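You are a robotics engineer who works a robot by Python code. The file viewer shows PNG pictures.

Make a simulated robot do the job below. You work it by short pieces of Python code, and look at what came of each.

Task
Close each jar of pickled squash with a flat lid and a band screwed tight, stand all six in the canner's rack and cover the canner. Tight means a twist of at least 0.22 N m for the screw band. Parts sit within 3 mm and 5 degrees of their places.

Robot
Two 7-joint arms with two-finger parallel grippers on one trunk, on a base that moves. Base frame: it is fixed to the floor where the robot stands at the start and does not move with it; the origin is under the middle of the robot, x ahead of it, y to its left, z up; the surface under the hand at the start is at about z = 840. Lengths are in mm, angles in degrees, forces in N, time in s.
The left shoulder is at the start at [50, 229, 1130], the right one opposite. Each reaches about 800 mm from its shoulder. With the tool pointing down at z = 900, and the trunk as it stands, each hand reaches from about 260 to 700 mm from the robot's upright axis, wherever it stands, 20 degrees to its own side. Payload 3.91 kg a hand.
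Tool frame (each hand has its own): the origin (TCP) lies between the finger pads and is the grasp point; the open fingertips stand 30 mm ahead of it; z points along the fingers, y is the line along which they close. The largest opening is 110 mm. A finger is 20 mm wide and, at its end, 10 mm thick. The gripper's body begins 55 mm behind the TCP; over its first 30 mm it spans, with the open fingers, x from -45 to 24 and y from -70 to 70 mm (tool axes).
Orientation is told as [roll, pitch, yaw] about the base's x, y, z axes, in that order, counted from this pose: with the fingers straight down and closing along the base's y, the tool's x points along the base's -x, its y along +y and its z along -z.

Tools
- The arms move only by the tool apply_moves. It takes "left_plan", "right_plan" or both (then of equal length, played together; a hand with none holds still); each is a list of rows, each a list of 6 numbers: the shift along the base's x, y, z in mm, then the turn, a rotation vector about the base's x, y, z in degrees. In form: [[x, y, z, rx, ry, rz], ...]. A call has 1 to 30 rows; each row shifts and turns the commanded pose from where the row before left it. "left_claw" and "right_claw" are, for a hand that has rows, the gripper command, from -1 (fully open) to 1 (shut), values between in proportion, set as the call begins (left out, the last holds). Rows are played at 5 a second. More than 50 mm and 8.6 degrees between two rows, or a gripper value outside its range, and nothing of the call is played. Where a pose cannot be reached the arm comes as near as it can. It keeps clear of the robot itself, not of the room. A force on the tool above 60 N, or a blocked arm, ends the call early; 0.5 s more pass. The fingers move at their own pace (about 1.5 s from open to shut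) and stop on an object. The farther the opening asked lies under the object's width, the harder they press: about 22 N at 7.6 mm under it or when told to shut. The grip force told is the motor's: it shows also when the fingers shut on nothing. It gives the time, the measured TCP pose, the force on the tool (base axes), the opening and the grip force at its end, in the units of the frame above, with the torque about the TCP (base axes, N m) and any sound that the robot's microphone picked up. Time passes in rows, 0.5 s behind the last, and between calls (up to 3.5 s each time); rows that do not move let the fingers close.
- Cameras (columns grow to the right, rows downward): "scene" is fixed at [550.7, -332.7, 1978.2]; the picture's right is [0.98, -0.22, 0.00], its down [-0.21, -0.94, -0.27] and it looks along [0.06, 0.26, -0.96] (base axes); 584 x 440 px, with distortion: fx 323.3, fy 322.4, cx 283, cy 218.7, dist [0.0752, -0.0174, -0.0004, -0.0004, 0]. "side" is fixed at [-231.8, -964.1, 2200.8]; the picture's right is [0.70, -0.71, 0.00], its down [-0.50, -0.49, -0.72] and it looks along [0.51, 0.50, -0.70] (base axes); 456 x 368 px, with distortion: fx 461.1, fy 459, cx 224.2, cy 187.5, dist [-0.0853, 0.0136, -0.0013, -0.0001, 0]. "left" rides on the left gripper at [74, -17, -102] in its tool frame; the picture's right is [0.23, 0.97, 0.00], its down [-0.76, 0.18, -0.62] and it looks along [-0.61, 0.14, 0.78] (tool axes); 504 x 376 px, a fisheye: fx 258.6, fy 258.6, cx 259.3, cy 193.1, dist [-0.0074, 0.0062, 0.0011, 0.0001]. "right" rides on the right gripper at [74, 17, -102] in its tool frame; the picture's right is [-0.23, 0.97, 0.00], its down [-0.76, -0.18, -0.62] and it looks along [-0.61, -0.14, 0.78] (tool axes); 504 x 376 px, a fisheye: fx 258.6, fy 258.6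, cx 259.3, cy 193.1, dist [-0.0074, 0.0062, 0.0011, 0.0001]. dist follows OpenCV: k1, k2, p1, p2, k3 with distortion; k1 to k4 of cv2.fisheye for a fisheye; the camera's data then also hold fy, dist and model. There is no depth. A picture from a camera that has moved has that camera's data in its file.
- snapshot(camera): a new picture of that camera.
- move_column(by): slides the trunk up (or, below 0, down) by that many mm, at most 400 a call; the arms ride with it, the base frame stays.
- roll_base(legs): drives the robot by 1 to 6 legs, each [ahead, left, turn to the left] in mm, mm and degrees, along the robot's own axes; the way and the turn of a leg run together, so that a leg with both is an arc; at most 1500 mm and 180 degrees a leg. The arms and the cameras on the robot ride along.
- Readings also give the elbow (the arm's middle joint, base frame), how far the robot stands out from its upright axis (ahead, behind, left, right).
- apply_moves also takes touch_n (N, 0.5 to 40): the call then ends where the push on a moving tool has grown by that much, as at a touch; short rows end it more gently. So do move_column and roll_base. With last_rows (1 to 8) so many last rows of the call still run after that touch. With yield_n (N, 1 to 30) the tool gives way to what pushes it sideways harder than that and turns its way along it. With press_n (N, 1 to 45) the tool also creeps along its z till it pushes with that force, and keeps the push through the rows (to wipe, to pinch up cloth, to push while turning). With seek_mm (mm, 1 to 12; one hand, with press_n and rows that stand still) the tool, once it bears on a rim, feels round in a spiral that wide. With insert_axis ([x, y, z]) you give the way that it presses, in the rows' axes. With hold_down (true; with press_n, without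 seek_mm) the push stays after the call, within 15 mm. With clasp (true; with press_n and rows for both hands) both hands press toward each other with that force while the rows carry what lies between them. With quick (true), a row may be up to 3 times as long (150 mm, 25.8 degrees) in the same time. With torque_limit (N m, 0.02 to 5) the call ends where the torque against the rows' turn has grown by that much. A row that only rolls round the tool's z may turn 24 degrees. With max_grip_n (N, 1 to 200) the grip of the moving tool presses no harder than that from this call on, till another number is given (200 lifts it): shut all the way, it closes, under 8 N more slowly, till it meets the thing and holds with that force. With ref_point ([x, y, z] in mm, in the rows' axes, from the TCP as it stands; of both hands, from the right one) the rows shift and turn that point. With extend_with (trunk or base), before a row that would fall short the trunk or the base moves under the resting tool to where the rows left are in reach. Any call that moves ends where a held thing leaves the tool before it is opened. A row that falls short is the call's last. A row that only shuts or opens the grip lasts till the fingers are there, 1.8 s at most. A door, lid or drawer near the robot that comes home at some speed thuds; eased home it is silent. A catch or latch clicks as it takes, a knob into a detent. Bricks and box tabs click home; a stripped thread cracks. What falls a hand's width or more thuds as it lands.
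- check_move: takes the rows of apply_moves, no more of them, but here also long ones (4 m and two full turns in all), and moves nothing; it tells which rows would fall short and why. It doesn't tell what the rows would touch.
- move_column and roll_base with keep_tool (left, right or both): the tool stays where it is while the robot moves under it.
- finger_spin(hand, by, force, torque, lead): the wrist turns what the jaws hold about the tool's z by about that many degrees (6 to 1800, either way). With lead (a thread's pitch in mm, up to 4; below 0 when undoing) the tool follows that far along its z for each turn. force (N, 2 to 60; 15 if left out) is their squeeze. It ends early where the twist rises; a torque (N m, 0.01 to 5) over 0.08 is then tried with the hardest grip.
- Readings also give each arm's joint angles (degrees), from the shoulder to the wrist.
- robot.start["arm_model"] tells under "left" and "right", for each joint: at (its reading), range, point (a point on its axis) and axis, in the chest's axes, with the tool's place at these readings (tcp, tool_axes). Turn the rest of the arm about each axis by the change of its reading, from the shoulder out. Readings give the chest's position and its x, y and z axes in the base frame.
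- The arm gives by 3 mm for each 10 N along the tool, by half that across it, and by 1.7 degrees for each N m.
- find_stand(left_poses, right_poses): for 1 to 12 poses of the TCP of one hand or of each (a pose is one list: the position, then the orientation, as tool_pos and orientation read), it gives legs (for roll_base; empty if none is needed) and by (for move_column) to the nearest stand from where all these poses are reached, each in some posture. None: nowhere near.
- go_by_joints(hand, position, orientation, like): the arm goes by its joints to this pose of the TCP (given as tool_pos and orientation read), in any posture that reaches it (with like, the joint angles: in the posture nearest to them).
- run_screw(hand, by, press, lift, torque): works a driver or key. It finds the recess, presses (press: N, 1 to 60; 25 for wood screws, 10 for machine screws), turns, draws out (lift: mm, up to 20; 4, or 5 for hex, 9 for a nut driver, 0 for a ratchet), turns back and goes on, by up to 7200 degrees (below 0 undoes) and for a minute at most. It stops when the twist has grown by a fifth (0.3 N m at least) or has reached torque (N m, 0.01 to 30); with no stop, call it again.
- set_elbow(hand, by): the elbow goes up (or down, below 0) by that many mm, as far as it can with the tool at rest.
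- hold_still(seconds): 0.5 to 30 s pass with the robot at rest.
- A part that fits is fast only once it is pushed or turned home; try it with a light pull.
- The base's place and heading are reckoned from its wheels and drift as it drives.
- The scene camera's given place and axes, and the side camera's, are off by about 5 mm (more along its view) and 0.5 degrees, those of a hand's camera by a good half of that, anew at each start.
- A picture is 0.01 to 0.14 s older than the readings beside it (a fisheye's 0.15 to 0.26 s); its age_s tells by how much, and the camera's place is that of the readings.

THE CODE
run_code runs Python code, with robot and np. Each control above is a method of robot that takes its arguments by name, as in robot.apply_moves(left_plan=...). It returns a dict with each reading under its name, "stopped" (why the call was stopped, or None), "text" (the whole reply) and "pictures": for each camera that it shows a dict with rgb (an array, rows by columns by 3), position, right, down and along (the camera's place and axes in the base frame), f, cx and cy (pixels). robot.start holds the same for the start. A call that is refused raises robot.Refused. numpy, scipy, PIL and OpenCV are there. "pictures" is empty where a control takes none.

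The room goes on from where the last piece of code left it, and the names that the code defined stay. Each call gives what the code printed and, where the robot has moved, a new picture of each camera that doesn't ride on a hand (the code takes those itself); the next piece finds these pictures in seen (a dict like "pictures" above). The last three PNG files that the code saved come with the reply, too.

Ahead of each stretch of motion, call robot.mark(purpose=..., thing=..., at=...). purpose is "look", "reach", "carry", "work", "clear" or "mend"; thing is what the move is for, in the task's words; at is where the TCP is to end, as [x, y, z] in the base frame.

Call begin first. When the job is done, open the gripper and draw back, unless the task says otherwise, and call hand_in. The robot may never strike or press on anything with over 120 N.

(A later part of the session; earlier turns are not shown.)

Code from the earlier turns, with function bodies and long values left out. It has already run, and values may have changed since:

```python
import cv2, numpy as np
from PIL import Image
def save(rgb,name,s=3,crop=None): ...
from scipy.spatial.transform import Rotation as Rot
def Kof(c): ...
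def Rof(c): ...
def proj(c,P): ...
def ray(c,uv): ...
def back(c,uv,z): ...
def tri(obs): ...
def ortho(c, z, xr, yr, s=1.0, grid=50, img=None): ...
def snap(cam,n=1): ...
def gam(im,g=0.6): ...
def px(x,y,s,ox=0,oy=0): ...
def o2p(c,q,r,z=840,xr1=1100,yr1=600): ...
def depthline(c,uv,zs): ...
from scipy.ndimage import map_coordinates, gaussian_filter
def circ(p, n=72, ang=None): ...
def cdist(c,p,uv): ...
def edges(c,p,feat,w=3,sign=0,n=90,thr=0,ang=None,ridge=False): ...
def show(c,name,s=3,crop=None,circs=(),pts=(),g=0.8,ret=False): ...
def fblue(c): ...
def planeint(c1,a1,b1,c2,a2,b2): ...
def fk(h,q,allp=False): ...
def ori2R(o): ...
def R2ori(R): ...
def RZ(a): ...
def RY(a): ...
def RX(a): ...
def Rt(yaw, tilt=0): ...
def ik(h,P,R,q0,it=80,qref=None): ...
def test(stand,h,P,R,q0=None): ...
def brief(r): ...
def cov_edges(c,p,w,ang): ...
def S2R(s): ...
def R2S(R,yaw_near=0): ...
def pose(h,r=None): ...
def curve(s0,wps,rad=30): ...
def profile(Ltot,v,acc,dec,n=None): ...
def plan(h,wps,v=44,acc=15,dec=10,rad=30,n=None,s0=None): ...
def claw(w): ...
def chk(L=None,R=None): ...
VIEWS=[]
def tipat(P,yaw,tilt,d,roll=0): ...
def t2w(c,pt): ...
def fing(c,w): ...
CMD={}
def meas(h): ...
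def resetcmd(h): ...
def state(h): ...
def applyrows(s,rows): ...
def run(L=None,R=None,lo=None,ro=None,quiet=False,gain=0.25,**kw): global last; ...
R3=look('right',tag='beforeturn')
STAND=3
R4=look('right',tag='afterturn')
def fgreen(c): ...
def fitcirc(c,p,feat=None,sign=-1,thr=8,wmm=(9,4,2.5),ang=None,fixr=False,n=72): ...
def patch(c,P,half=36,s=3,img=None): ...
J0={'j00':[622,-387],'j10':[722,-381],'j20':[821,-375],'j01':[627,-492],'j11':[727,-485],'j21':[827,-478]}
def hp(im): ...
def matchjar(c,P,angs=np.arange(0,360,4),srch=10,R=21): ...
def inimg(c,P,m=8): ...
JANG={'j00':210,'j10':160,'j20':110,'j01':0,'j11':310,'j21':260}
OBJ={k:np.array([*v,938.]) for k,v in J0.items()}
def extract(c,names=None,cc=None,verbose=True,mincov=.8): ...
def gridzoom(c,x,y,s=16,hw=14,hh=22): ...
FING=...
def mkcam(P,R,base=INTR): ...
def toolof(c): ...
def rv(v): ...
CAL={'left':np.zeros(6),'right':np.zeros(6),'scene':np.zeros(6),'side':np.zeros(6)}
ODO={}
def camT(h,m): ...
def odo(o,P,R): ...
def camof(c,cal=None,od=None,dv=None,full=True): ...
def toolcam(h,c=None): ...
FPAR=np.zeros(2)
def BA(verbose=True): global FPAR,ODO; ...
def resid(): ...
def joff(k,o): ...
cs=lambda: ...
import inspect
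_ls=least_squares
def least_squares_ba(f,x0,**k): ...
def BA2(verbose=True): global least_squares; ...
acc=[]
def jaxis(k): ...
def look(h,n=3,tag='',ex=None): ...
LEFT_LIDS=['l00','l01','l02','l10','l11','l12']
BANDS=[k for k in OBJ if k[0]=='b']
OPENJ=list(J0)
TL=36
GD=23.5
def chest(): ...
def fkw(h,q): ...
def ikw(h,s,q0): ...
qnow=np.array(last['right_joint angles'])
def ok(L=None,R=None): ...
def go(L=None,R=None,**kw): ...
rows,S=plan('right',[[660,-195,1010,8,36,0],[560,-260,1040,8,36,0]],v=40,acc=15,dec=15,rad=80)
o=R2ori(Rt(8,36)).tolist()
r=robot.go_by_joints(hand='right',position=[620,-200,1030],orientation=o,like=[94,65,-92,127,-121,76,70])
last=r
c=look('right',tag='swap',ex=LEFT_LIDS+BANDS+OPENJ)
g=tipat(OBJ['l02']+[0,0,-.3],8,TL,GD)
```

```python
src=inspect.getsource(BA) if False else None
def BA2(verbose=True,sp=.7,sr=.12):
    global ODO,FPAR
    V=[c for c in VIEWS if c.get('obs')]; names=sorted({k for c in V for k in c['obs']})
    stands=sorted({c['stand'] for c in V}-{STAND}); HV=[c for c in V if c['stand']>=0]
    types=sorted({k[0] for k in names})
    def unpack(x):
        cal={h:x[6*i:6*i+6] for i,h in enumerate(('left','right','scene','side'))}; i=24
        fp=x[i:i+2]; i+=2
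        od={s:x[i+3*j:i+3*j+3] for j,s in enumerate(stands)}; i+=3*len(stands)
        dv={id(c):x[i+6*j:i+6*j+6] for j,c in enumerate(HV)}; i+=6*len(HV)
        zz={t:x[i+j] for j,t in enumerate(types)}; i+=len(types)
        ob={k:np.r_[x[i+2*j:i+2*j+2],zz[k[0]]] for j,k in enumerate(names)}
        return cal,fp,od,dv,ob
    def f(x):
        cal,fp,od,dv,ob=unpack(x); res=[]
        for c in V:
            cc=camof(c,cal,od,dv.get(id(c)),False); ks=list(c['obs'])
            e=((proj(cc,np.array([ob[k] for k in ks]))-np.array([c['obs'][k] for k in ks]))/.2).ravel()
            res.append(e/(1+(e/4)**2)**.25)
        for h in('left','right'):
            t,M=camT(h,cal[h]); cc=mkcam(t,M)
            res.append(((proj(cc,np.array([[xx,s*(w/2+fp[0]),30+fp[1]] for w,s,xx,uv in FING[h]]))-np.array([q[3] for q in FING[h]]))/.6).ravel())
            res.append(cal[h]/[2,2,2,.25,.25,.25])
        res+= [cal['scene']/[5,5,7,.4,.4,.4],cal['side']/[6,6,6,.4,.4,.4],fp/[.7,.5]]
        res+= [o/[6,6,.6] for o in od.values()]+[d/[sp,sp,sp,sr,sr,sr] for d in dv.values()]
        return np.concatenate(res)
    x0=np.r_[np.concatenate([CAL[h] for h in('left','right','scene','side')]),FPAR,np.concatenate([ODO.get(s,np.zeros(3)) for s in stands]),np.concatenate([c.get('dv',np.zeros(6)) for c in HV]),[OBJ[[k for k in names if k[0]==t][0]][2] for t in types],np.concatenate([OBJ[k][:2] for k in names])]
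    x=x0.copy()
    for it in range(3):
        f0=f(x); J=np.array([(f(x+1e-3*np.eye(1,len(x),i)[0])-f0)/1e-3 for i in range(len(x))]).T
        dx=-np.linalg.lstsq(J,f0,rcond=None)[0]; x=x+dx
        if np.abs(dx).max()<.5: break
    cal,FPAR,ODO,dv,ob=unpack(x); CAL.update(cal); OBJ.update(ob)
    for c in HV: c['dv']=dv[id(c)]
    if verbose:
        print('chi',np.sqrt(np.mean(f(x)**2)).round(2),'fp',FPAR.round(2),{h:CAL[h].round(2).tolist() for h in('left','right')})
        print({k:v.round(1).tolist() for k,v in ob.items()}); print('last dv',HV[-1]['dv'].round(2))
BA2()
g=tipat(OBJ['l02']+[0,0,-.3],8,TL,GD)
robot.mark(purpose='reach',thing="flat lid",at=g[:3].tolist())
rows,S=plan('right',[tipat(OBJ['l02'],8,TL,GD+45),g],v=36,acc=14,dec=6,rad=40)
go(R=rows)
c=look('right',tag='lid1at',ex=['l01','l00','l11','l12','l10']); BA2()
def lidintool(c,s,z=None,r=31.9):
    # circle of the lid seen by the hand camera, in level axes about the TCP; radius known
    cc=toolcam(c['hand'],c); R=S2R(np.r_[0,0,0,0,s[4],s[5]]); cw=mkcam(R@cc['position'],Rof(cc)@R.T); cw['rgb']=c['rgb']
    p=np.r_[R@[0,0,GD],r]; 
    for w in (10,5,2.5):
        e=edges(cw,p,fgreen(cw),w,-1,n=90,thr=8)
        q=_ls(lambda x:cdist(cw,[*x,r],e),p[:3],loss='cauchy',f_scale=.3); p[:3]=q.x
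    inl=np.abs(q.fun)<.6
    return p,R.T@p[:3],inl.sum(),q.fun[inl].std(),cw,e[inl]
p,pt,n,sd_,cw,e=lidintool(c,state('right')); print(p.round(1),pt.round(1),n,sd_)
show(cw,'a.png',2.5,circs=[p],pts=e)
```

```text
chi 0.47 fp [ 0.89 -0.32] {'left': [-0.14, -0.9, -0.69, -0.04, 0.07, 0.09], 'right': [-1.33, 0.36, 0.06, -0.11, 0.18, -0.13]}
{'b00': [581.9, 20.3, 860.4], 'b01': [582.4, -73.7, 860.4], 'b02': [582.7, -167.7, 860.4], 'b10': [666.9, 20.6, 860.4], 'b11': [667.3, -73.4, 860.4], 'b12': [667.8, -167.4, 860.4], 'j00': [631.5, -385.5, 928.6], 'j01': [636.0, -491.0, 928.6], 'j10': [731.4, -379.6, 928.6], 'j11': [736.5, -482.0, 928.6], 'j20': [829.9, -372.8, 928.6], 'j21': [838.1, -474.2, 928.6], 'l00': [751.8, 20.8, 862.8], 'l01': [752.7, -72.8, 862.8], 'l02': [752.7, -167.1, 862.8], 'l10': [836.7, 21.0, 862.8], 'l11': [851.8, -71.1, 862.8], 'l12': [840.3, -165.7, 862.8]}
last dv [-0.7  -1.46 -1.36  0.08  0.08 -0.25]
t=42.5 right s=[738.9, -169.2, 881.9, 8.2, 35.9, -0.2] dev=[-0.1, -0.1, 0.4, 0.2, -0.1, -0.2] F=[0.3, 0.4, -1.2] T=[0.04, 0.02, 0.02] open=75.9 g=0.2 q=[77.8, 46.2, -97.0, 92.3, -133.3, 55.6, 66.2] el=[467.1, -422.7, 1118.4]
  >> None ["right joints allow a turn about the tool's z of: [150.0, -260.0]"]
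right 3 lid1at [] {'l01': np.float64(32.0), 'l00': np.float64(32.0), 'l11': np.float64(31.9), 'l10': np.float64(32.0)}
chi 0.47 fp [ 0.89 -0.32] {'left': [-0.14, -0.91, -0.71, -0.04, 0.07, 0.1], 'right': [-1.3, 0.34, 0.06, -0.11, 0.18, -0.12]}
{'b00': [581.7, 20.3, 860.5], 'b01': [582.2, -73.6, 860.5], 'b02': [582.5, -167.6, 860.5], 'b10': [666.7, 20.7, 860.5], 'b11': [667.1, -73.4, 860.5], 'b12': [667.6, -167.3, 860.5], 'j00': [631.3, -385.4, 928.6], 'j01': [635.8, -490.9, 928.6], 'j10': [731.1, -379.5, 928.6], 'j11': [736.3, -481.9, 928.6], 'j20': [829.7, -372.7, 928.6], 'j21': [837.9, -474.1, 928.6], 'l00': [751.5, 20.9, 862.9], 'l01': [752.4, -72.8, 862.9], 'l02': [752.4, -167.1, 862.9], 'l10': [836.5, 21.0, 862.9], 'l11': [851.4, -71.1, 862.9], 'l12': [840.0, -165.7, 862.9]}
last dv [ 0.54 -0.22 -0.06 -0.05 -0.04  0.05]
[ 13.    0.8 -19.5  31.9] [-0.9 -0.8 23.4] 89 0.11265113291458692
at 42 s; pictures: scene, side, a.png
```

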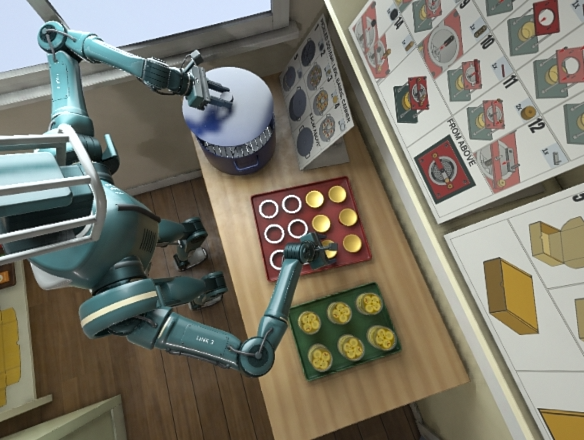

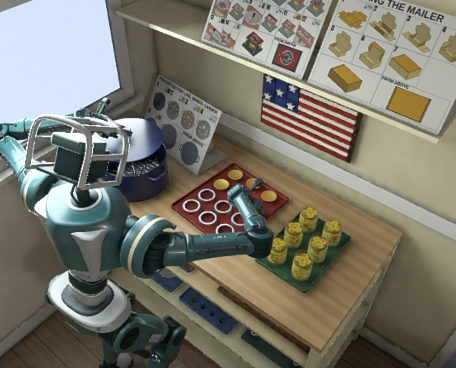

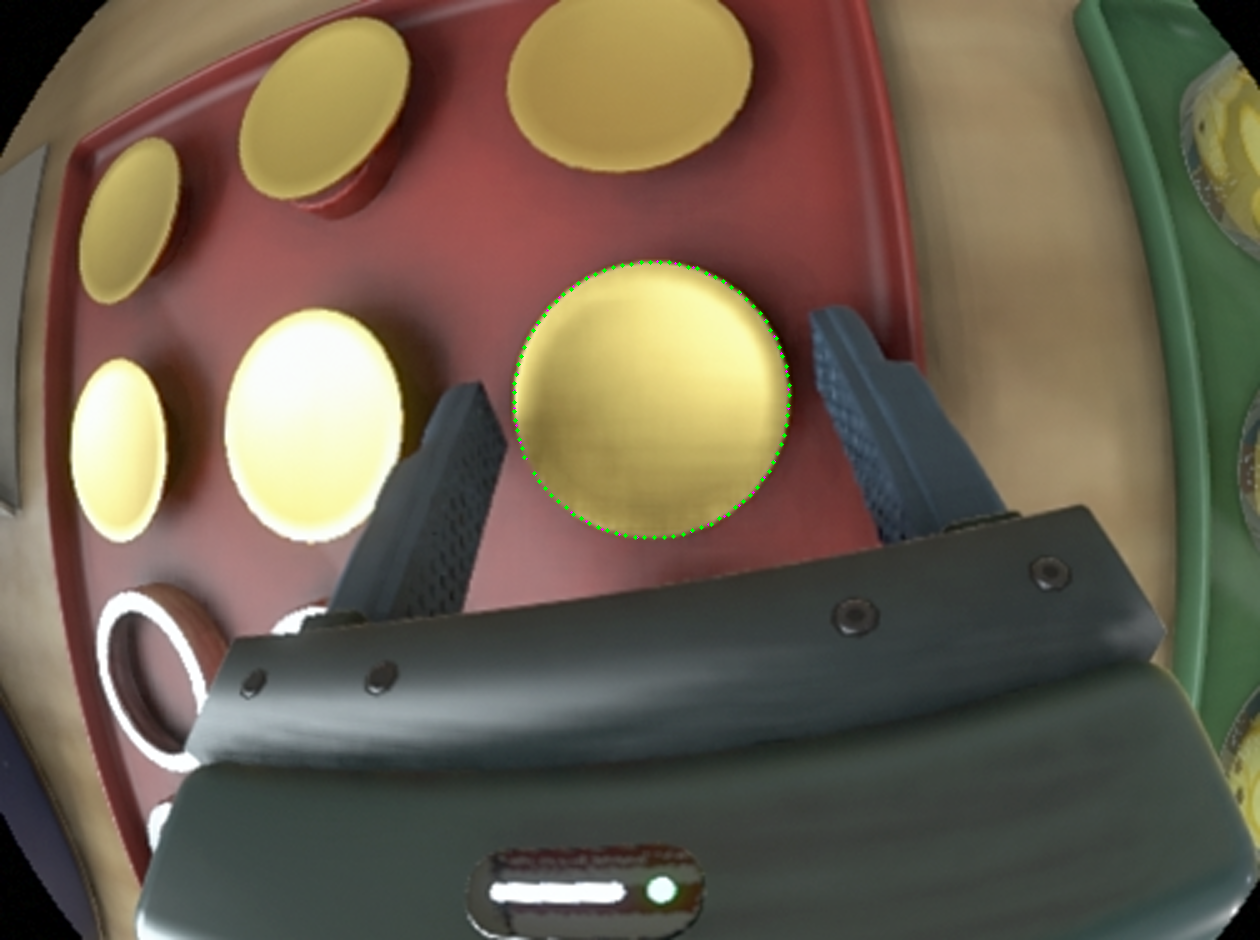

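```python
go(R=[[0]*6],ro=0,max_grip_n=8)
c=look('right',tag='lid1held'); p,pt,n,sd_,cw,e=lidintool(c,state('right')); print(p.round(1),pt.round(1),n,sd_)
if 58<last['right_opening']<66:
    LEFT_LIDS.remove('l02')
    robot.mark(purpose='carry',thing="flat lid",at=tipat([*jaxis('j21'),945],-15,TL,GD)[:3].tolist())
    s=state('right')
    rows,S=plan('right',[s+[0,0,60,0,0,0],tipat([755,-260,990],0,TL,GD),tipat([772,-410,990],-10,TL,GD)],v=40,acc=10,dec=12,rad=[40,70])
    go(R=rows)
    c=look('right',tag='way1',ex=OPENJ); BA2()
    p,pt,n,sd_,cw,e=lidintool(c,state('right')); print(p.round(1),pt.round(1),n,sd_)
    show(camof(c),'a.png',2.5,circs=[[*jaxis(k),944.5,30.3] for k in J0],pts=e)
```

```text
t=44.2 right s=[738.9, -169.0, 881.8, 8.3, 35.9, -0.3] dev=[-0.1, 0.1, 0.2, 0.3, -0.1, -0.3] F=[0.2, 0.0, 0.8] T=[0.0, -0.03, 0.0] open=62.5 g=6.3 q=[77.7, 46.1, -96.9, 92.2, -133.2, 55.8, 66.1] el=[464.6, -422.7, 1116.1]
  >> None ["right joints allow a turn about the tool's z of: [150.0, -260.0]"]
[ 13.5   0.1 -19.2  31.9] [-0.3 -0.1 23.5] 84 0.1789656586430816
t=47.3 right s=[757.5, -406.3, 1008.2, -10.0, 35.8, 0.2] dev=[-0.9, 1.3, -0.8, -0.0, -0.2, 0.2] F=[-0.9, -0.6, -0.4] T=[0.03, 0.01, -0.04] open=62.5 g=6.5 q=[88.2, 71.4, -89.4, 89.6, -115.5, 62.2, 46.4] el=[379.6, -522.2, 1172.0]
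  >> None ["right joints allow a turn about the tool's z of: [130.0, -220.0]"]
right 3 way1 ['j20', 'j21'] None
chi 0.48 fp [ 0.88 -0.27] {'left': [-0.16, -0.94, -0.66, -0.04, 0.07, 0.1], 'right': [-1.31, 0.32, 0.13, -0.11, 0.18, -0.1]}
{'b00': [581.7, 20.6, 860.6], 'b01': [582.1, -73.3, 860.6], 'b02': [582.5, -167.3, 860.6], 'b10': [666.6, 20.9, 860.6], 'b11': [667.0, -73.1, 860.6], 'b12': [667.6, -166.9, 860.6], 'j00': [631.5, -384.9, 928.8], 'j01': [636.0, -490.3, 928.8], 'j10': [731.2, -378.9, 928.8], 'j11': [736.5, -481.2, 928.8], 'j20': [829.7, -372.0, 928.8], 'j21': [837.9, -473.1, 928.8], 'l00': [751.3, 21.2, 863.0], 'l01': [752.2, -72.4, 863.0], 'l02': [752.4, -166.7, 863.0], 'l10': [836.2, 21.4, 863.0], 'l11': [851.3, -70.7, 863.0], 'l12': [839.9, -165.2, 863.0]}
last dv [ 0.14 -1.46  0.07 -0.07 -0.01 -0.05]
[ 13.5   0.2 -19.3  31.9] [-0.4 -0.2 23.6] 71 0.1857363404476902
at 47 s; pictures: scene, side, a.png
```

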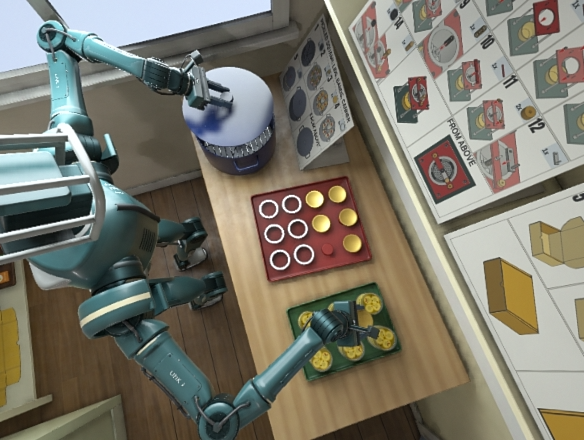

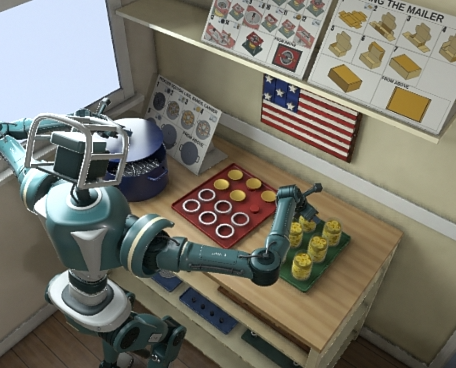

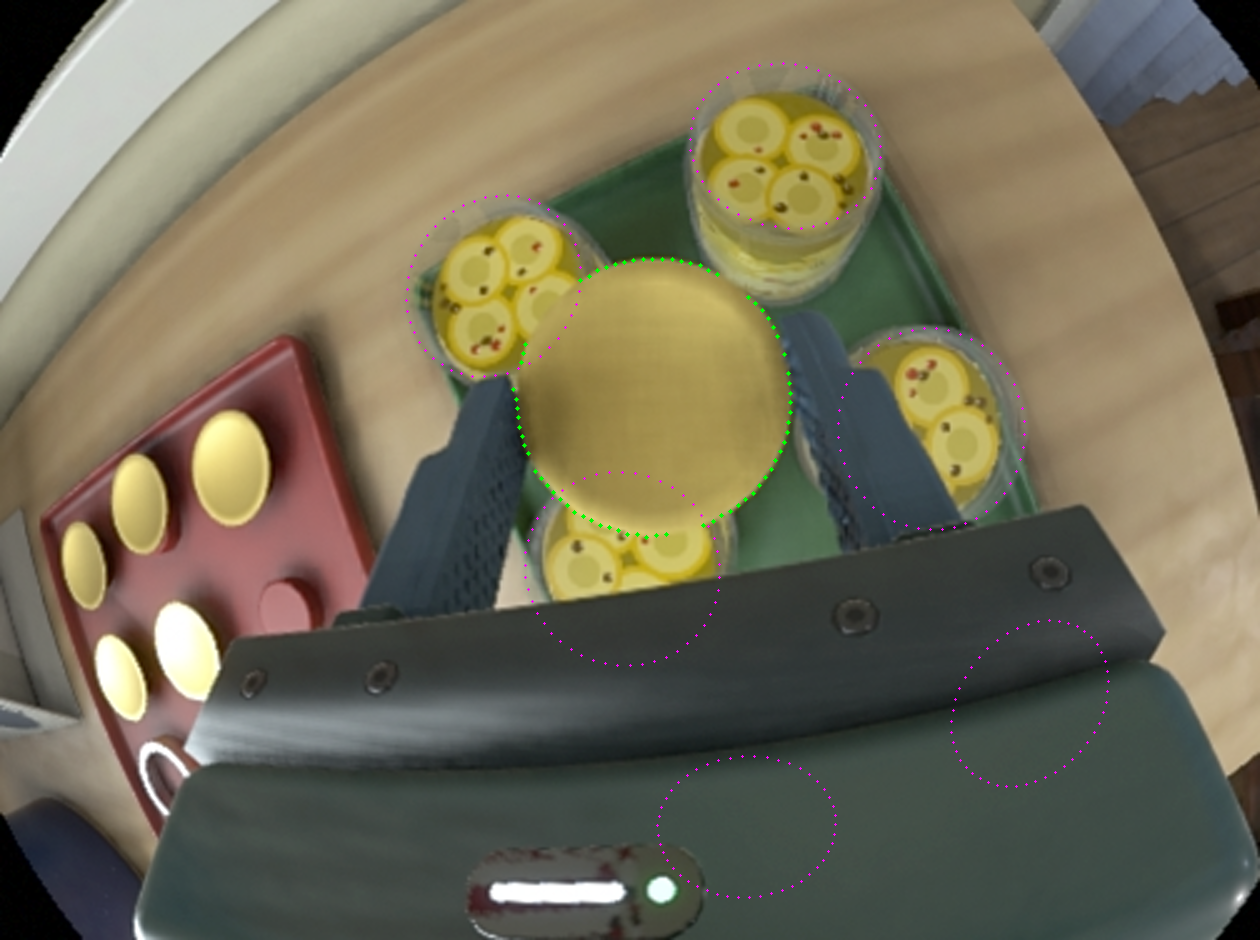

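```python
W1=c; extract(W1,LEFT_LIDS,cc=camof(W1)); BA2()
cw=camof(W1)
a=show(cw,'',10,(265,15,365,125),circs=[[*jaxis('j21'),944.5,30.3]],g=1,ret=True)
b=show(cw,'',10,(155,65,215,175),circs=[[*jaxis('j20'),944.5,30.3]],g=1,ret=True)
Image.fromarray(np.hstack([a,b])).save('a.png')
def fb(c): return gaussian_filter(c['rgb'][...,2].astype(float),.6)
E=[]
for v,k,ang in((W1,'j21',np.arange(-110,40,5)),(W1,'j20',np.arange(-20,100,5)),(W1,'j11',np.arange(-130,-10,5)),(R4,'j10',np.arange(-130,20,5)),(R4,'j11',np.arange(-130,-10,5)),(R4,'j01',np.arange(-170,-70,5)),(R3,'j00',np.arange(20,130,5)),(R3,'j01',np.arange(-30,100,5))):
    cc=camof(v); e=edges(cc,[*jaxis(k),944.5,30.3],fb(cc),2.5,-1,thr=3,ang=ang); E.append((cc,k,e)); print(k,len(e),np.round(np.median(cdist(cc,[*jaxis(k),944.5,30.3],e)),2))
r=_ls(lambda x:np.concatenate([cdist(c_,[*(OBJ[k][:2]+joff(k,x[2:])),x[0],x[1]],e) for c_,k,e in E]),[945,31,1.6,0],loss='cauchy',f_scale=.4); print(r.x)
```

```text
right 3 way1 ['j20', 'j21'] {'l10': np.float64(32.0), 'l11': np.float64(32.0), 'l12': np.float64(32.0)}
chi 0.48 fp [ 0.88 -0.27] {'left': [-0.17, -0.93, -0.64, -0.04, 0.07, 0.1], 'right': [-1.31, 0.34, 0.16, -0.12, 0.18, -0.1]}
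{'b00': [581.7, 20.7, 860.5], 'b01': [582.2, -73.3, 860.5], 'b02': [582.6, -167.3, 860.5], 'b10': [666.6, 21.0, 860.5], 'b11': [667.1, -73.0, 860.5], 'b12': [667.6, -166.9, 860.5], 'j00': [631.4, -384.9, 928.7], 'j01': [635.9, -490.2, 928.7], 'j10': [731.1, -378.9, 928.7], 'j11': [736.4, -481.2, 928.7], 'j20': [829.6, -372.0, 928.7], 'j21': [837.8, -473.2, 928.7], 'l00': [751.5, 21.2, 862.9], 'l01': [752.3, -72.4, 862.9], 'l02': [752.4, -166.7, 862.9], 'l10': [836.4, 21.4, 862.9], 'l11': [851.4, -70.7, 862.9], 'l12': [840.0, -165.1, 862.9]}
last dv [ 0.06 -1.53  0.22 -0.03  0.01  0.07]
j21 20 0.87
numpy/_core/fromnumeric.py:3860: RuntimeWarning: Mean of empty slice.
  return _methods._mean(a, axis=axis, dtype=dtype,
numpy/_core/_methods.py:144: RuntimeWarning: invalid value encountered in scalar divide
  ret = ret.dtype.type(ret / rcount)
j20 0 nan
j11 23 1.08
j10 30 0.63
j11 17 1.01
j01 11 0.92
j00 4 3.53
j01 23 0.94
[ 9.45058861e+02  3.08373698e+01  1.86662896e+00 -2.38242144e-01]
at 47 s; pictures: a.png
```

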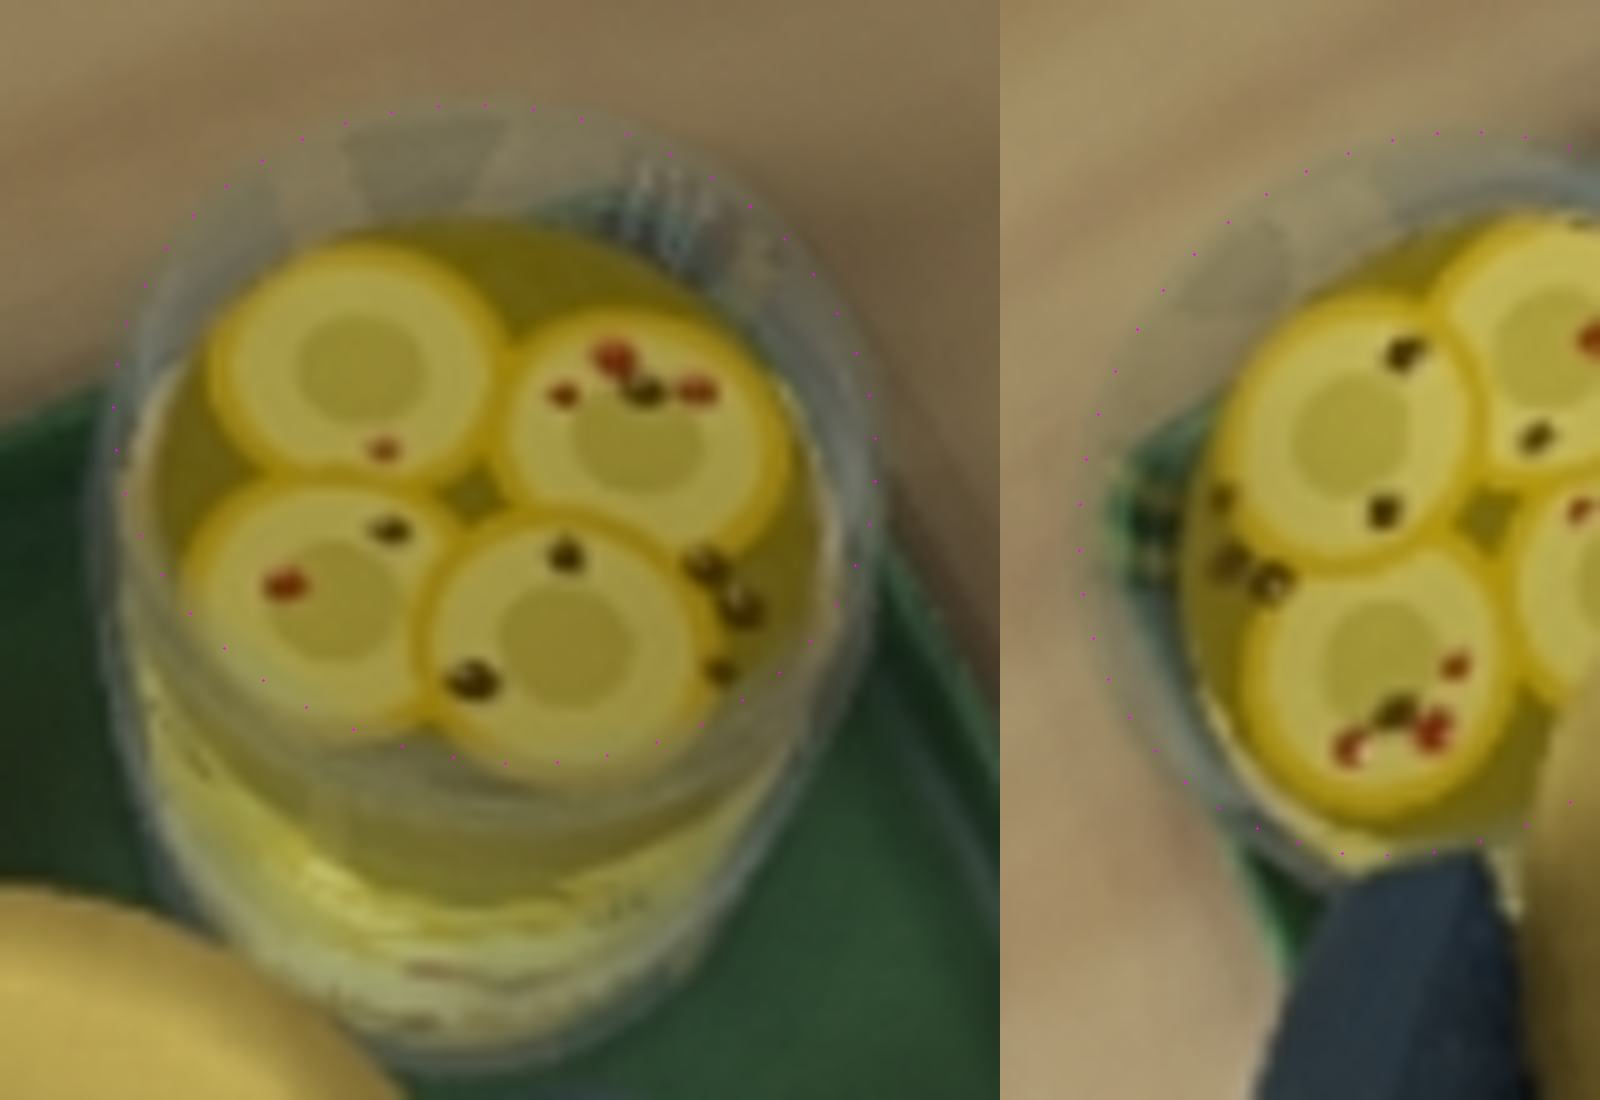

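```python
JOFF=np.array([1.8,-0.25]); RIMZ=945.0
run.__defaults__=(None,None,None,None,False,0.0)
def offs(c):
    P,R=camof(c)['tool']; return P-c['cmd'][:3], np.degrees(Rot.from_matrix(R@S2R(c['cmd']).T).as_rotvec())
for v in VIEWS:
    if 'cmd' in v and v.get('obs'): print(v['tag'],[x.round(2) for x in offs(v)])
def place(pt,P,yaw,tilt,roll=0):
    s=np.r_[P,yaw,tilt,roll].astype(float); s[:3]-=S2R(s)@pt; return s
def lidworld(c,pt):
    P,R=camof(c)['tool']; return P+R@pt
PT=pt.copy()
tg=place(PT,[*jaxis('j21'),RIMZ+17],-15,TL); tg[:3]-=offs(W1)[0]
rows,S=plan('right',[tg+[-12,12,14,0,0,0],tg],v=30,acc=12,dec=7,rad=25)
go(R=rows)
c=look('right',tag='hover1',ex=['j20','j11','j10']+LEFT_LIDS); BA2()
p,pt,n,sd_,cw,e=lidintool(c,state('right')); print(pt.round(2),n,'lid',lidworld(c,pt).round(2),'jar',jaxis('j21').round(2),offs(c))
show(camof(c),'a.png',2.5,circs=[[*jaxis(k),RIMZ,30.9] for k in J0],pts=e)
```

```text
prelid1 [array([-0.25,  0.51, -0.12]), array([-0.13,  0.09, -0.15])]
swap [array([-0.74, -1.32, -0.92]), array([ 0.21,  0.12, -0.22])]
lid1at [array([ 0.63, -0.15,  0.39]), array([-0.12,  0.01,  0.11])]
way1 [array([-0.59, -0.71,  0.15]), array([0.07, 0.1 , 0.14])]
t=49.0 right s=[825.6, -469.3, 980.5, -15.0, 36.1, -0.2] dev=[0.8, 1.6, -0.7, -0.0, 0.1, -0.2] F=[-0.5, -0.3, -0.1] T=[0.03, -0.06, -0.01] open=62.5 g=6.2 q=[84.3, 61.3, -88.2, 62.1, -110.8, 54.7, 34.6] el=[421.0, -487.8, 1157.2]
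  >> None ["right joints allow a turn about the tool's z of: [140.0, -200.0]"]
right 3 hover1 [] None
chi 0.48 fp [ 0.88 -0.27] {'left': [-0.16, -0.93, -0.65, -0.04, 0.07, 0.1], 'right': [-1.31, 0.33, 0.15, -0.12, 0.18, -0.1]}
{'b00': [581.7, 20.6, 860.5], 'b01': [582.2, -73.3, 860.5], 'b02': [582.6, -167.3, 860.5], 'b10': [666.6, 21.0, 860.5], 'b11': [667.1, -73.0, 860.5], 'b12': [667.6, -166.9, 860.5], 'j00': [631.4, -384.9, 928.7], 'j01': [635.9, -490.2, 928.7], 'j10': [731.2, -378.9, 928.7], 'j11': [736.4, -481.2, 928.7], 'j20': [829.6, -372.0, 928.7], 'j21': [837.8, -473.2, 928.7], 'l00': [751.4, 21.2, 862.9], 'l01': [752.3, -72.4, 862.9], 'l02': [752.4, -166.7, 862.9], 'l10': [836.4, 21.4, 862.9], 'l11': [851.4, -70.7, 862.9], 'l12': [840.0, -165.1, 862.9]}
last dv [ 0.08 -1.5   0.2  -0.04  0.01  0.05]
[-0.34 -0.2  23.53] 79 lid [ 837.78 -473.5   961.78] jar [ 837.28 -474.91] (array([-0.12223117,  0.79327078, -0.18076179]), array([-0.13269204, -0.04543384, -0.09975738]))
at 49 s; pictures: scene, side, a.png
```

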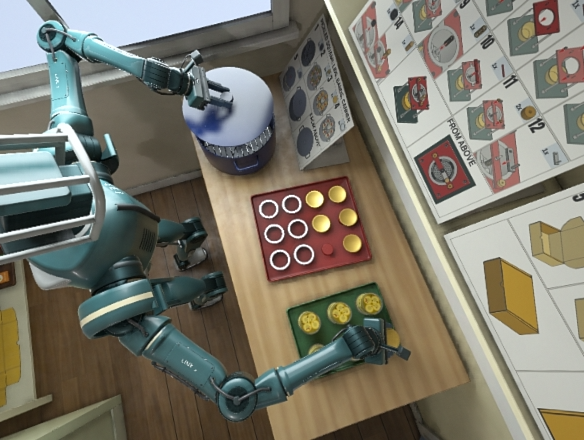

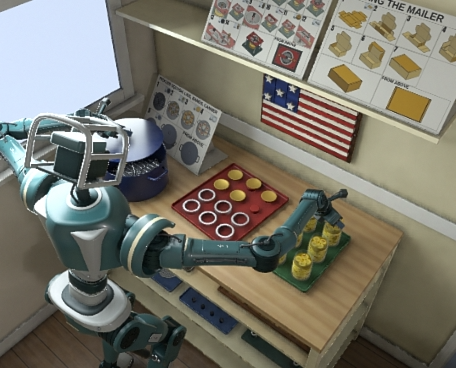

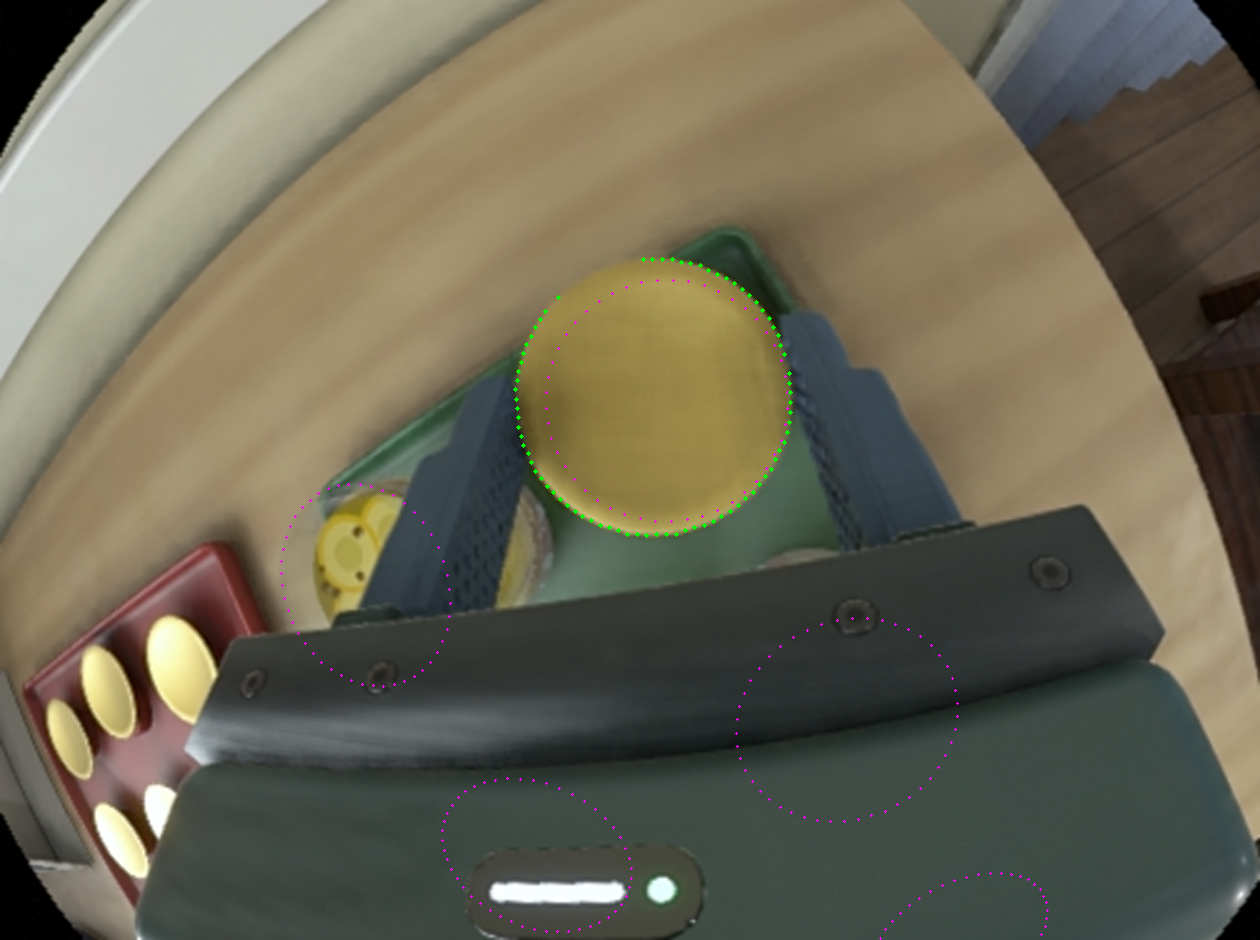

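```python
BODY={'right':np.array([(230,632),(1090,500),(1172,630),(1160,660),(1200,695),(1270,850),(1270,950),(125,950),(128,900),(188,768),(178,750)])/2.5,
      'left':np.array([(222,503),(1066,637),(1120,755),(1112,775),(1168,905),(1168,950),(55,950),(45,865),(135,668),(150,660),(135,636)])/2.5}
def gmask(c,w,held=None):
    h=c['hand']; m=np.zeros(c['rgb'].shape[:2],np.uint8); cv2.fillPoly(m,[np.round(BODY[h]).astype(np.int32)],1); tc=toolcam(h)
    for s in(-1,1):
        for (z0,z1,t,xx) in((10,30.5,10.5,10.5),(-25,16,19,11),(-55,-25,21,11),(-58,-48,27,14)):
            P=np.array([[x,s*(w/2+y),z] for x in(-xx,xx) for y in(0,t) for z in np.linspace(z0,z1,4)])
            cv2.fillConvexPoly(m,cv2.convexHull(np.round(proj(tc,P)).astype(np.int32)),1)
    if held is not None: cv2.fillConvexPoly(m,cv2.convexHull(np.round(held).astype(np.int32)),1)
    yy,xx=np.mgrid[:m.shape[0],:m.shape[1]]; m[np.hypot(xx-259,yy-193)>278]=1; m[:2]=m[-2:]=1; m[:,:2]=m[:,-2:]=1
    return 1-cv2.dilate(m,np.ones((5,5),np.uint8))
def hpm(g,M,s1=1,s2=7):
    M=M.astype(np.float32); return (gaussian_filter(g*M,s1)/np.maximum(gaussian_filter(M,s1),1e-3)-gaussian_filter(g*M,s2)/np.maximum(gaussian_filter(M,s2),1e-3))
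def mncc(A,MA,B,MB,n):
    # A (big) vs B (small, centred); shifts within +-n px
    f=lambda X,Y: cv2.matchTemplate(X.astype(np.float32),Y.astype(np.float32),cv2.TM_CCORR)
    N=f(MA,MB); s=f(A*MA,B*MB)/np.sqrt(np.maximum(f(A*A*MA,MB)*f(MA,B*B*MB),1e-6))
    i,j=np.unravel_index(s.argmax(),s.shape); k=np.array([i,j],float)
    if not(0<i<s.shape[0]-1 and 0<j<s.shape[1]-1): return None
    k[0]+=.5*(s[i-1,j]-s[i+1,j])/(s[i-1,j]-2*s[i,j]+s[i+1,j]); k[1]+=.5*(s[i,j-1]-s[i,j+1])/(s[i,j-1]-2*s[i,j]+s[i,j+1])
    return (k-(s.shape[0]-1)/2),s[i,j],N[i,j]/MB.sum()
TPL2=cv2.resize(np.mean(acc,0).astype(np.float32),(38*6+1,38*6+1),interpolation=cv2.INTER_AREA)
def matchjar2(cc,mask,k,srch=4,R=24):
    P=OBJ[k]; im=patch(cc,P,R+srch,3).astype(np.float32); M=(patch(cc,P,R+srch,3,img=mask.astype(np.float32))>.95)
    n=R*3; yy,xx=np.mgrid[-n:n+1,-n:n+1]; MB=(xx**2+yy**2<=n*n)
    if (M[srch*3:-srch*3,srch*3:-srch*3]*MB).sum()<.22*MB.sum(): return None
    c0=TPL2.shape[0]//2; T=cv2.warpAffine(TPL2,cv2.getRotationMatrix2D((c0,c0),JANG[k]+.5,1),TPL2.shape[:2])[c0-n:c0+n+1,c0-n:c0+n+1]
    r=mncc(hpm(im[...,:2].mean(2),M,1.5),M,hpm(T[...,:2].mean(2),MB),MB,srch*3)
    if r is None: return None
    d=r[0]/3; Q=P-np.r_[d,0]; return dict(p=Q,score=r[1],frac=r[2],uv=proj(cc,Q))
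def fitcircm(cc,mask,P,r0,sign=-1,feat=None):
    p=np.r_[P,r0]; feat=fgreen(cc) if feat is None else feat; mmpx=np.linalg.norm(p[:3]-cc['position'])/cc['f']
    for w in (4,2):
        e=edges(cc,p,feat,max(1.6,w/mmpx),sign,n=72,thr=7)
        e=e[mask[np.round(e[:,1]).astype(int),np.round(e[:,0]).astype(int)]>0] if len(e) else e
        if len(e)<30: return None
        q=_ls(lambda x:np.r_[cdist(cc,[x[0],x[1],p[2],x[2]],e),(x[2]-r0)*3],p[[0,1,3]],loss='cauchy',f_scale=.4); p[[0,1,3]]=q.x
    inl=np.abs(q.fun[:-1])<max(.6,.4*mmpx)
    if inl.sum()<32: return None
    return dict(p=p,n=inl.sum(),uv=proj(cc,p[:3]))
RAD={'b':34.9,'l':32.0,'c':31.9}
def extract2(c,names,held=None,verbose=True):
    cc=camof(c); mask=gmask(c,c['open'],held); c['obs']={}; out={}
    for k in names:
        X=OBJ[k]-cc['position']
        if X@cc['along']<.35*np.linalg.norm(X): continue
        if k[0]=='j':
            m=matchjar2(cc,mask,k)
            if m and m['score']>.8: c['obs'][k]=m['uv']; out[k]=((m['p']-OBJ[k])[:2].round(2).tolist(),round(float(m['score']),2),round(float(m['frac']),2))
        else:
            m=fitcircm(cc,mask,OBJ[k],RAD[k[0]])
            if m: c['obs'][k]=m['uv']; out[k]=((m['p'][:2]-OBJ[k][:2]).round(2).tolist(),int(m['n']))
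    if verbose: print(c['tag'],out)
    return mask
H1=VIEWS[-1]; held=proj(cw,circ(p))
extract2(W1,OPENJ+LEFT_LIDS+BANDS,held)
mask=extract2(H1,['j20','j11','j10']+LEFT_LIDS,held); BA2()
print('lid',lidworld(H1,pt).round(2),'jar',jaxis('j21').round(2),offs(H1))
save((H1['rgb']*(.4+.6*mask[...,None])).astype(np.uint8),'a.png',2)
```

```text
way1 {'j10': ([-0.17, 0.16], 0.93, 0.24), 'j20': ([-0.06, 0.09], 0.95, 0.83), 'j21': ([0.02, 0.04], 0.95, 1.0), 'l00': ([0.19, 0.16], 61), 'l01': ([0.04, 0.1], 49), 'l10': ([0.04, -0.17], 66), 'l11': ([0.14, -0.15], 62), 'l12': ([0.04, 0.11], 71)}
hover1 {'l00': ([-1.88, 5.43], 40), 'l10': ([-1.0, 5.15], 48), 'l11': ([-0.67, 3.81], 49), 'l12': ([-0.97, 3.52], 44)}
chi 0.48 fp [ 0.86 -0.27] {'left': [-0.19, -0.94, -0.62, -0.03, 0.06, 0.1], 'right': [-1.41, 0.28, 0.21, -0.11, 0.16, -0.1]}
{'b00': [581.7, 20.6, 860.6], 'b01': [582.2, -73.2, 860.6], 'b02': [582.5, -167.2, 860.6], 'b10': [666.6, 21.0, 860.6], 'b11': [667.0, -73.0, 860.6], 'b12': [667.5, -166.8, 860.6], 'j00': [631.4, -384.7, 928.9], 'j01': [635.9, -490.0, 928.9], 'j10': [731.0, -378.7, 928.9], 'j11': [736.3, -480.9, 928.9], 'j20': [829.5, -371.8, 928.9], 'j21': [837.8, -472.9, 928.9], 'l00': [751.3, 21.2, 863.1], 'l01': [752.2, -72.3, 863.1], 'l02': [752.3, -166.6, 863.1], 'l10': [836.2, 21.4, 863.1], 'l11': [851.3, -70.6, 863.1], 'l12': [839.8, -165.0, 863.1]}
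last dv [ 0.38 -0.48 -0.64 -0.12 -0.03 -0.05]
lid [ 838.17 -474.03  961.15] jar [ 837.24 -474.65] (array([ 0.25623796,  0.31236462, -0.82435746]), array([-0.25048359, -0.07211299, -0.15411781]))
at 49 s; pictures: a.png
```

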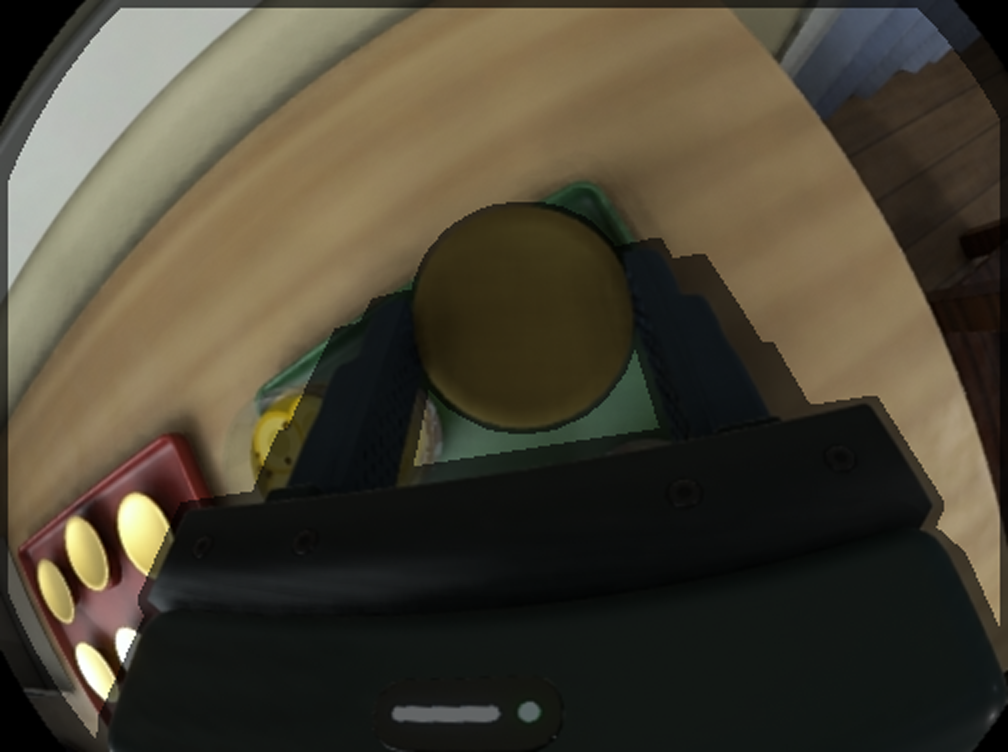

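```python
def gmask(c,w,held=None):
    h=c['hand']; m=np.zeros(c['rgb'].shape[:2],np.uint8); cv2.fillPoly(m,[np.round(BODY[h]).astype(np.int32)],1); tc=toolcam(h)
    for s in(-1,1):
        for (z0,z1,t,xx) in((10,30,9.5,10),(-55,12,14.5,10),(-58,-50,20,12)):
            P=np.array([[x,s*(w/2+y),z] for x in(-xx,xx) for y in(0,t) for z in np.linspace(z0,z1,4)])
            cv2.fillConvexPoly(m,cv2.convexHull(np.round(proj(tc,P)).astype(np.int32)),1)
    if held is not None: cv2.fillConvexPoly(m,cv2.convexHull(np.round(held).astype(np.int32)),1)
    yy,xx=np.mgrid[:m.shape[0],:m.shape[1]]; m[np.hypot(xx-259,yy-193)>278]=1; m[:2]=m[-2:]=1; m[:,:2]=m[:,-2:]=1
    return 1-cv2.dilate(m,np.ones((4,4),np.uint8))
extract2(W1,OPENJ+LEFT_LIDS+BANDS,held)
mask=extract2(H1,['j20','j11','j10']+LEFT_LIDS,held); BA2()
print('lid',lidworld(H1,pt).round(2),'jar',jaxis('j21').round(2),offs(H1))
save((H1['rgb']*(.4+.6*mask[...,None])).astype(np.uint8),'a.png',2)
```

```text
way1 {'j10': ([-0.04, 0.01], 0.93, 0.27), 'j20': ([-0.05, 0.03], 0.95, 0.86), 'j11': ([0.25, -0.06], 0.94, 0.45), 'j21': ([0.01, 0.04], 0.95, 1.0), 'l00': ([0.11, 0.11], 63), 'l01': ([0.05, 0.09], 47), 'l10': ([-0.09, -0.12], 66), 'l11': ([0.05, -0.12], 61), 'l12': ([0.06, 0.02], 71)}
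hover1 {'j20': ([-0.02, 0.43], 0.91, 0.32), 'l00': ([-0.34, 0.12], 41), 'l10': ([-0.06, 0.12], 52), 'l11': ([0.09, -0.07], 52), 'l12': ([-0.06, 0.45], 46)}
chi 0.48 fp [ 0.85 -0.28] {'left': [-0.2, -0.93, -0.62, -0.03, 0.06, 0.1], 'right': [-1.42, 0.27, 0.23, -0.11, 0.16, -0.09]}
{'b00': [581.6, 20.6, 860.6], 'b01': [582.1, -73.2, 860.6], 'b02': [582.5, -167.2, 860.6], 'b10': [666.5, 21.0, 860.6], 'b11': [667.0, -72.9, 860.6], 'b12': [667.5, -166.8, 860.6], 'j00': [631.4, -384.6, 928.9], 'j01': [636.0, -489.9, 928.9], 'j10': [731.1, -378.6, 928.9], 'j11': [736.4, -480.9, 928.9], 'j20': [829.5, -371.7, 928.9], 'j21': [837.8, -472.8, 928.9], 'l00': [751.3, 21.3, 863.0], 'l01': [752.2, -72.3, 863.0], 'l02': [752.3, -166.5, 863.0], 'l10': [836.2, 21.5, 863.0], 'l11': [851.2, -70.5, 863.0], 'l12': [839.8, -164.9, 863.0]}
last dv [ 0.37 -0.72 -0.73 -0.1  -0.02 -0.07]
lid [ 838.16 -474.27  961.06] jar [ 837.25 -474.55] (array([ 0.24757238,  0.07037482, -0.90885027]), array([-0.22944255, -0.06768612, -0.17183732]))
at 49 s; pictures: a.png
```

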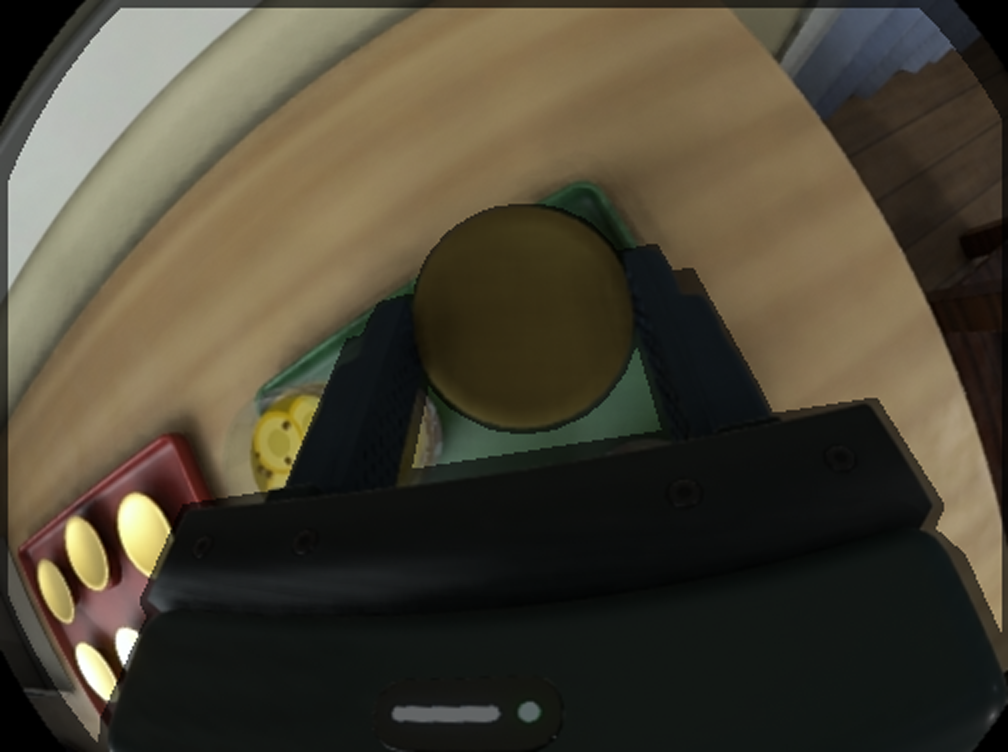

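```python
d=np.r_[jaxis('j21')-lidworld(H1,pt)[:2]]
s0=state('right')
rows=[[d[0],d[1],-2,0,0,0]]+[[0,0,-z,0,0,0] for z in(3,3,3,2,1.5,1,1)]
r=go(R=rows,touch_n=3)
c=look('right',tag='set1'); p,pt2,n,sd_,cw,e=lidintool(c,state('right')); extract2(c,['j20']+LEFT_LIDS,held); BA2(False)
print(pt2.round(2),n,'lid',lidworld(c,pt2).round(2),'jar',jaxis('j21').round(2),offs(c))
show(c,'a.png',2.5)
```

```text
t=50.9 right s=[824.3, -469.9, 964.7, -15.0, 36.2, -0.3] dev=[0.5, 1.3, 0.0, -0.0, 0.2, -0.3] F=[-0.1, -0.7, 1.5] T=[0.0, 0.01, -0.01] open=62.5 g=6.8 q=[82.4, 61.1, -88.5, 61.8, -111.2, 52.7, 35.5] el=[420.3, -481.8, 1148.5]
  >> None ["right joints allow a turn about the tool's z of: [140.0, -210.0]"]
set1 {'j20': ([-0.15, 0.34], 0.92, 0.47), 'l00': ([-0.54, 3.81], 39), 'l10': ([-0.17, 3.0], 47), 'l11': ([-0.06, 1.93], 54), 'l12': ([-0.18, 1.44], 53)}
[-0.41 -0.19 23.62] 88 lid [ 837.4  -474.16  945.38] jar [ 837.2  -474.55] (array([0.39908862, 0.47554684, 0.00836211]), array([-0.3027206 , -0.10546592, -0.1080813 ]))
at 51 s; pictures: scene, side, a.png
```

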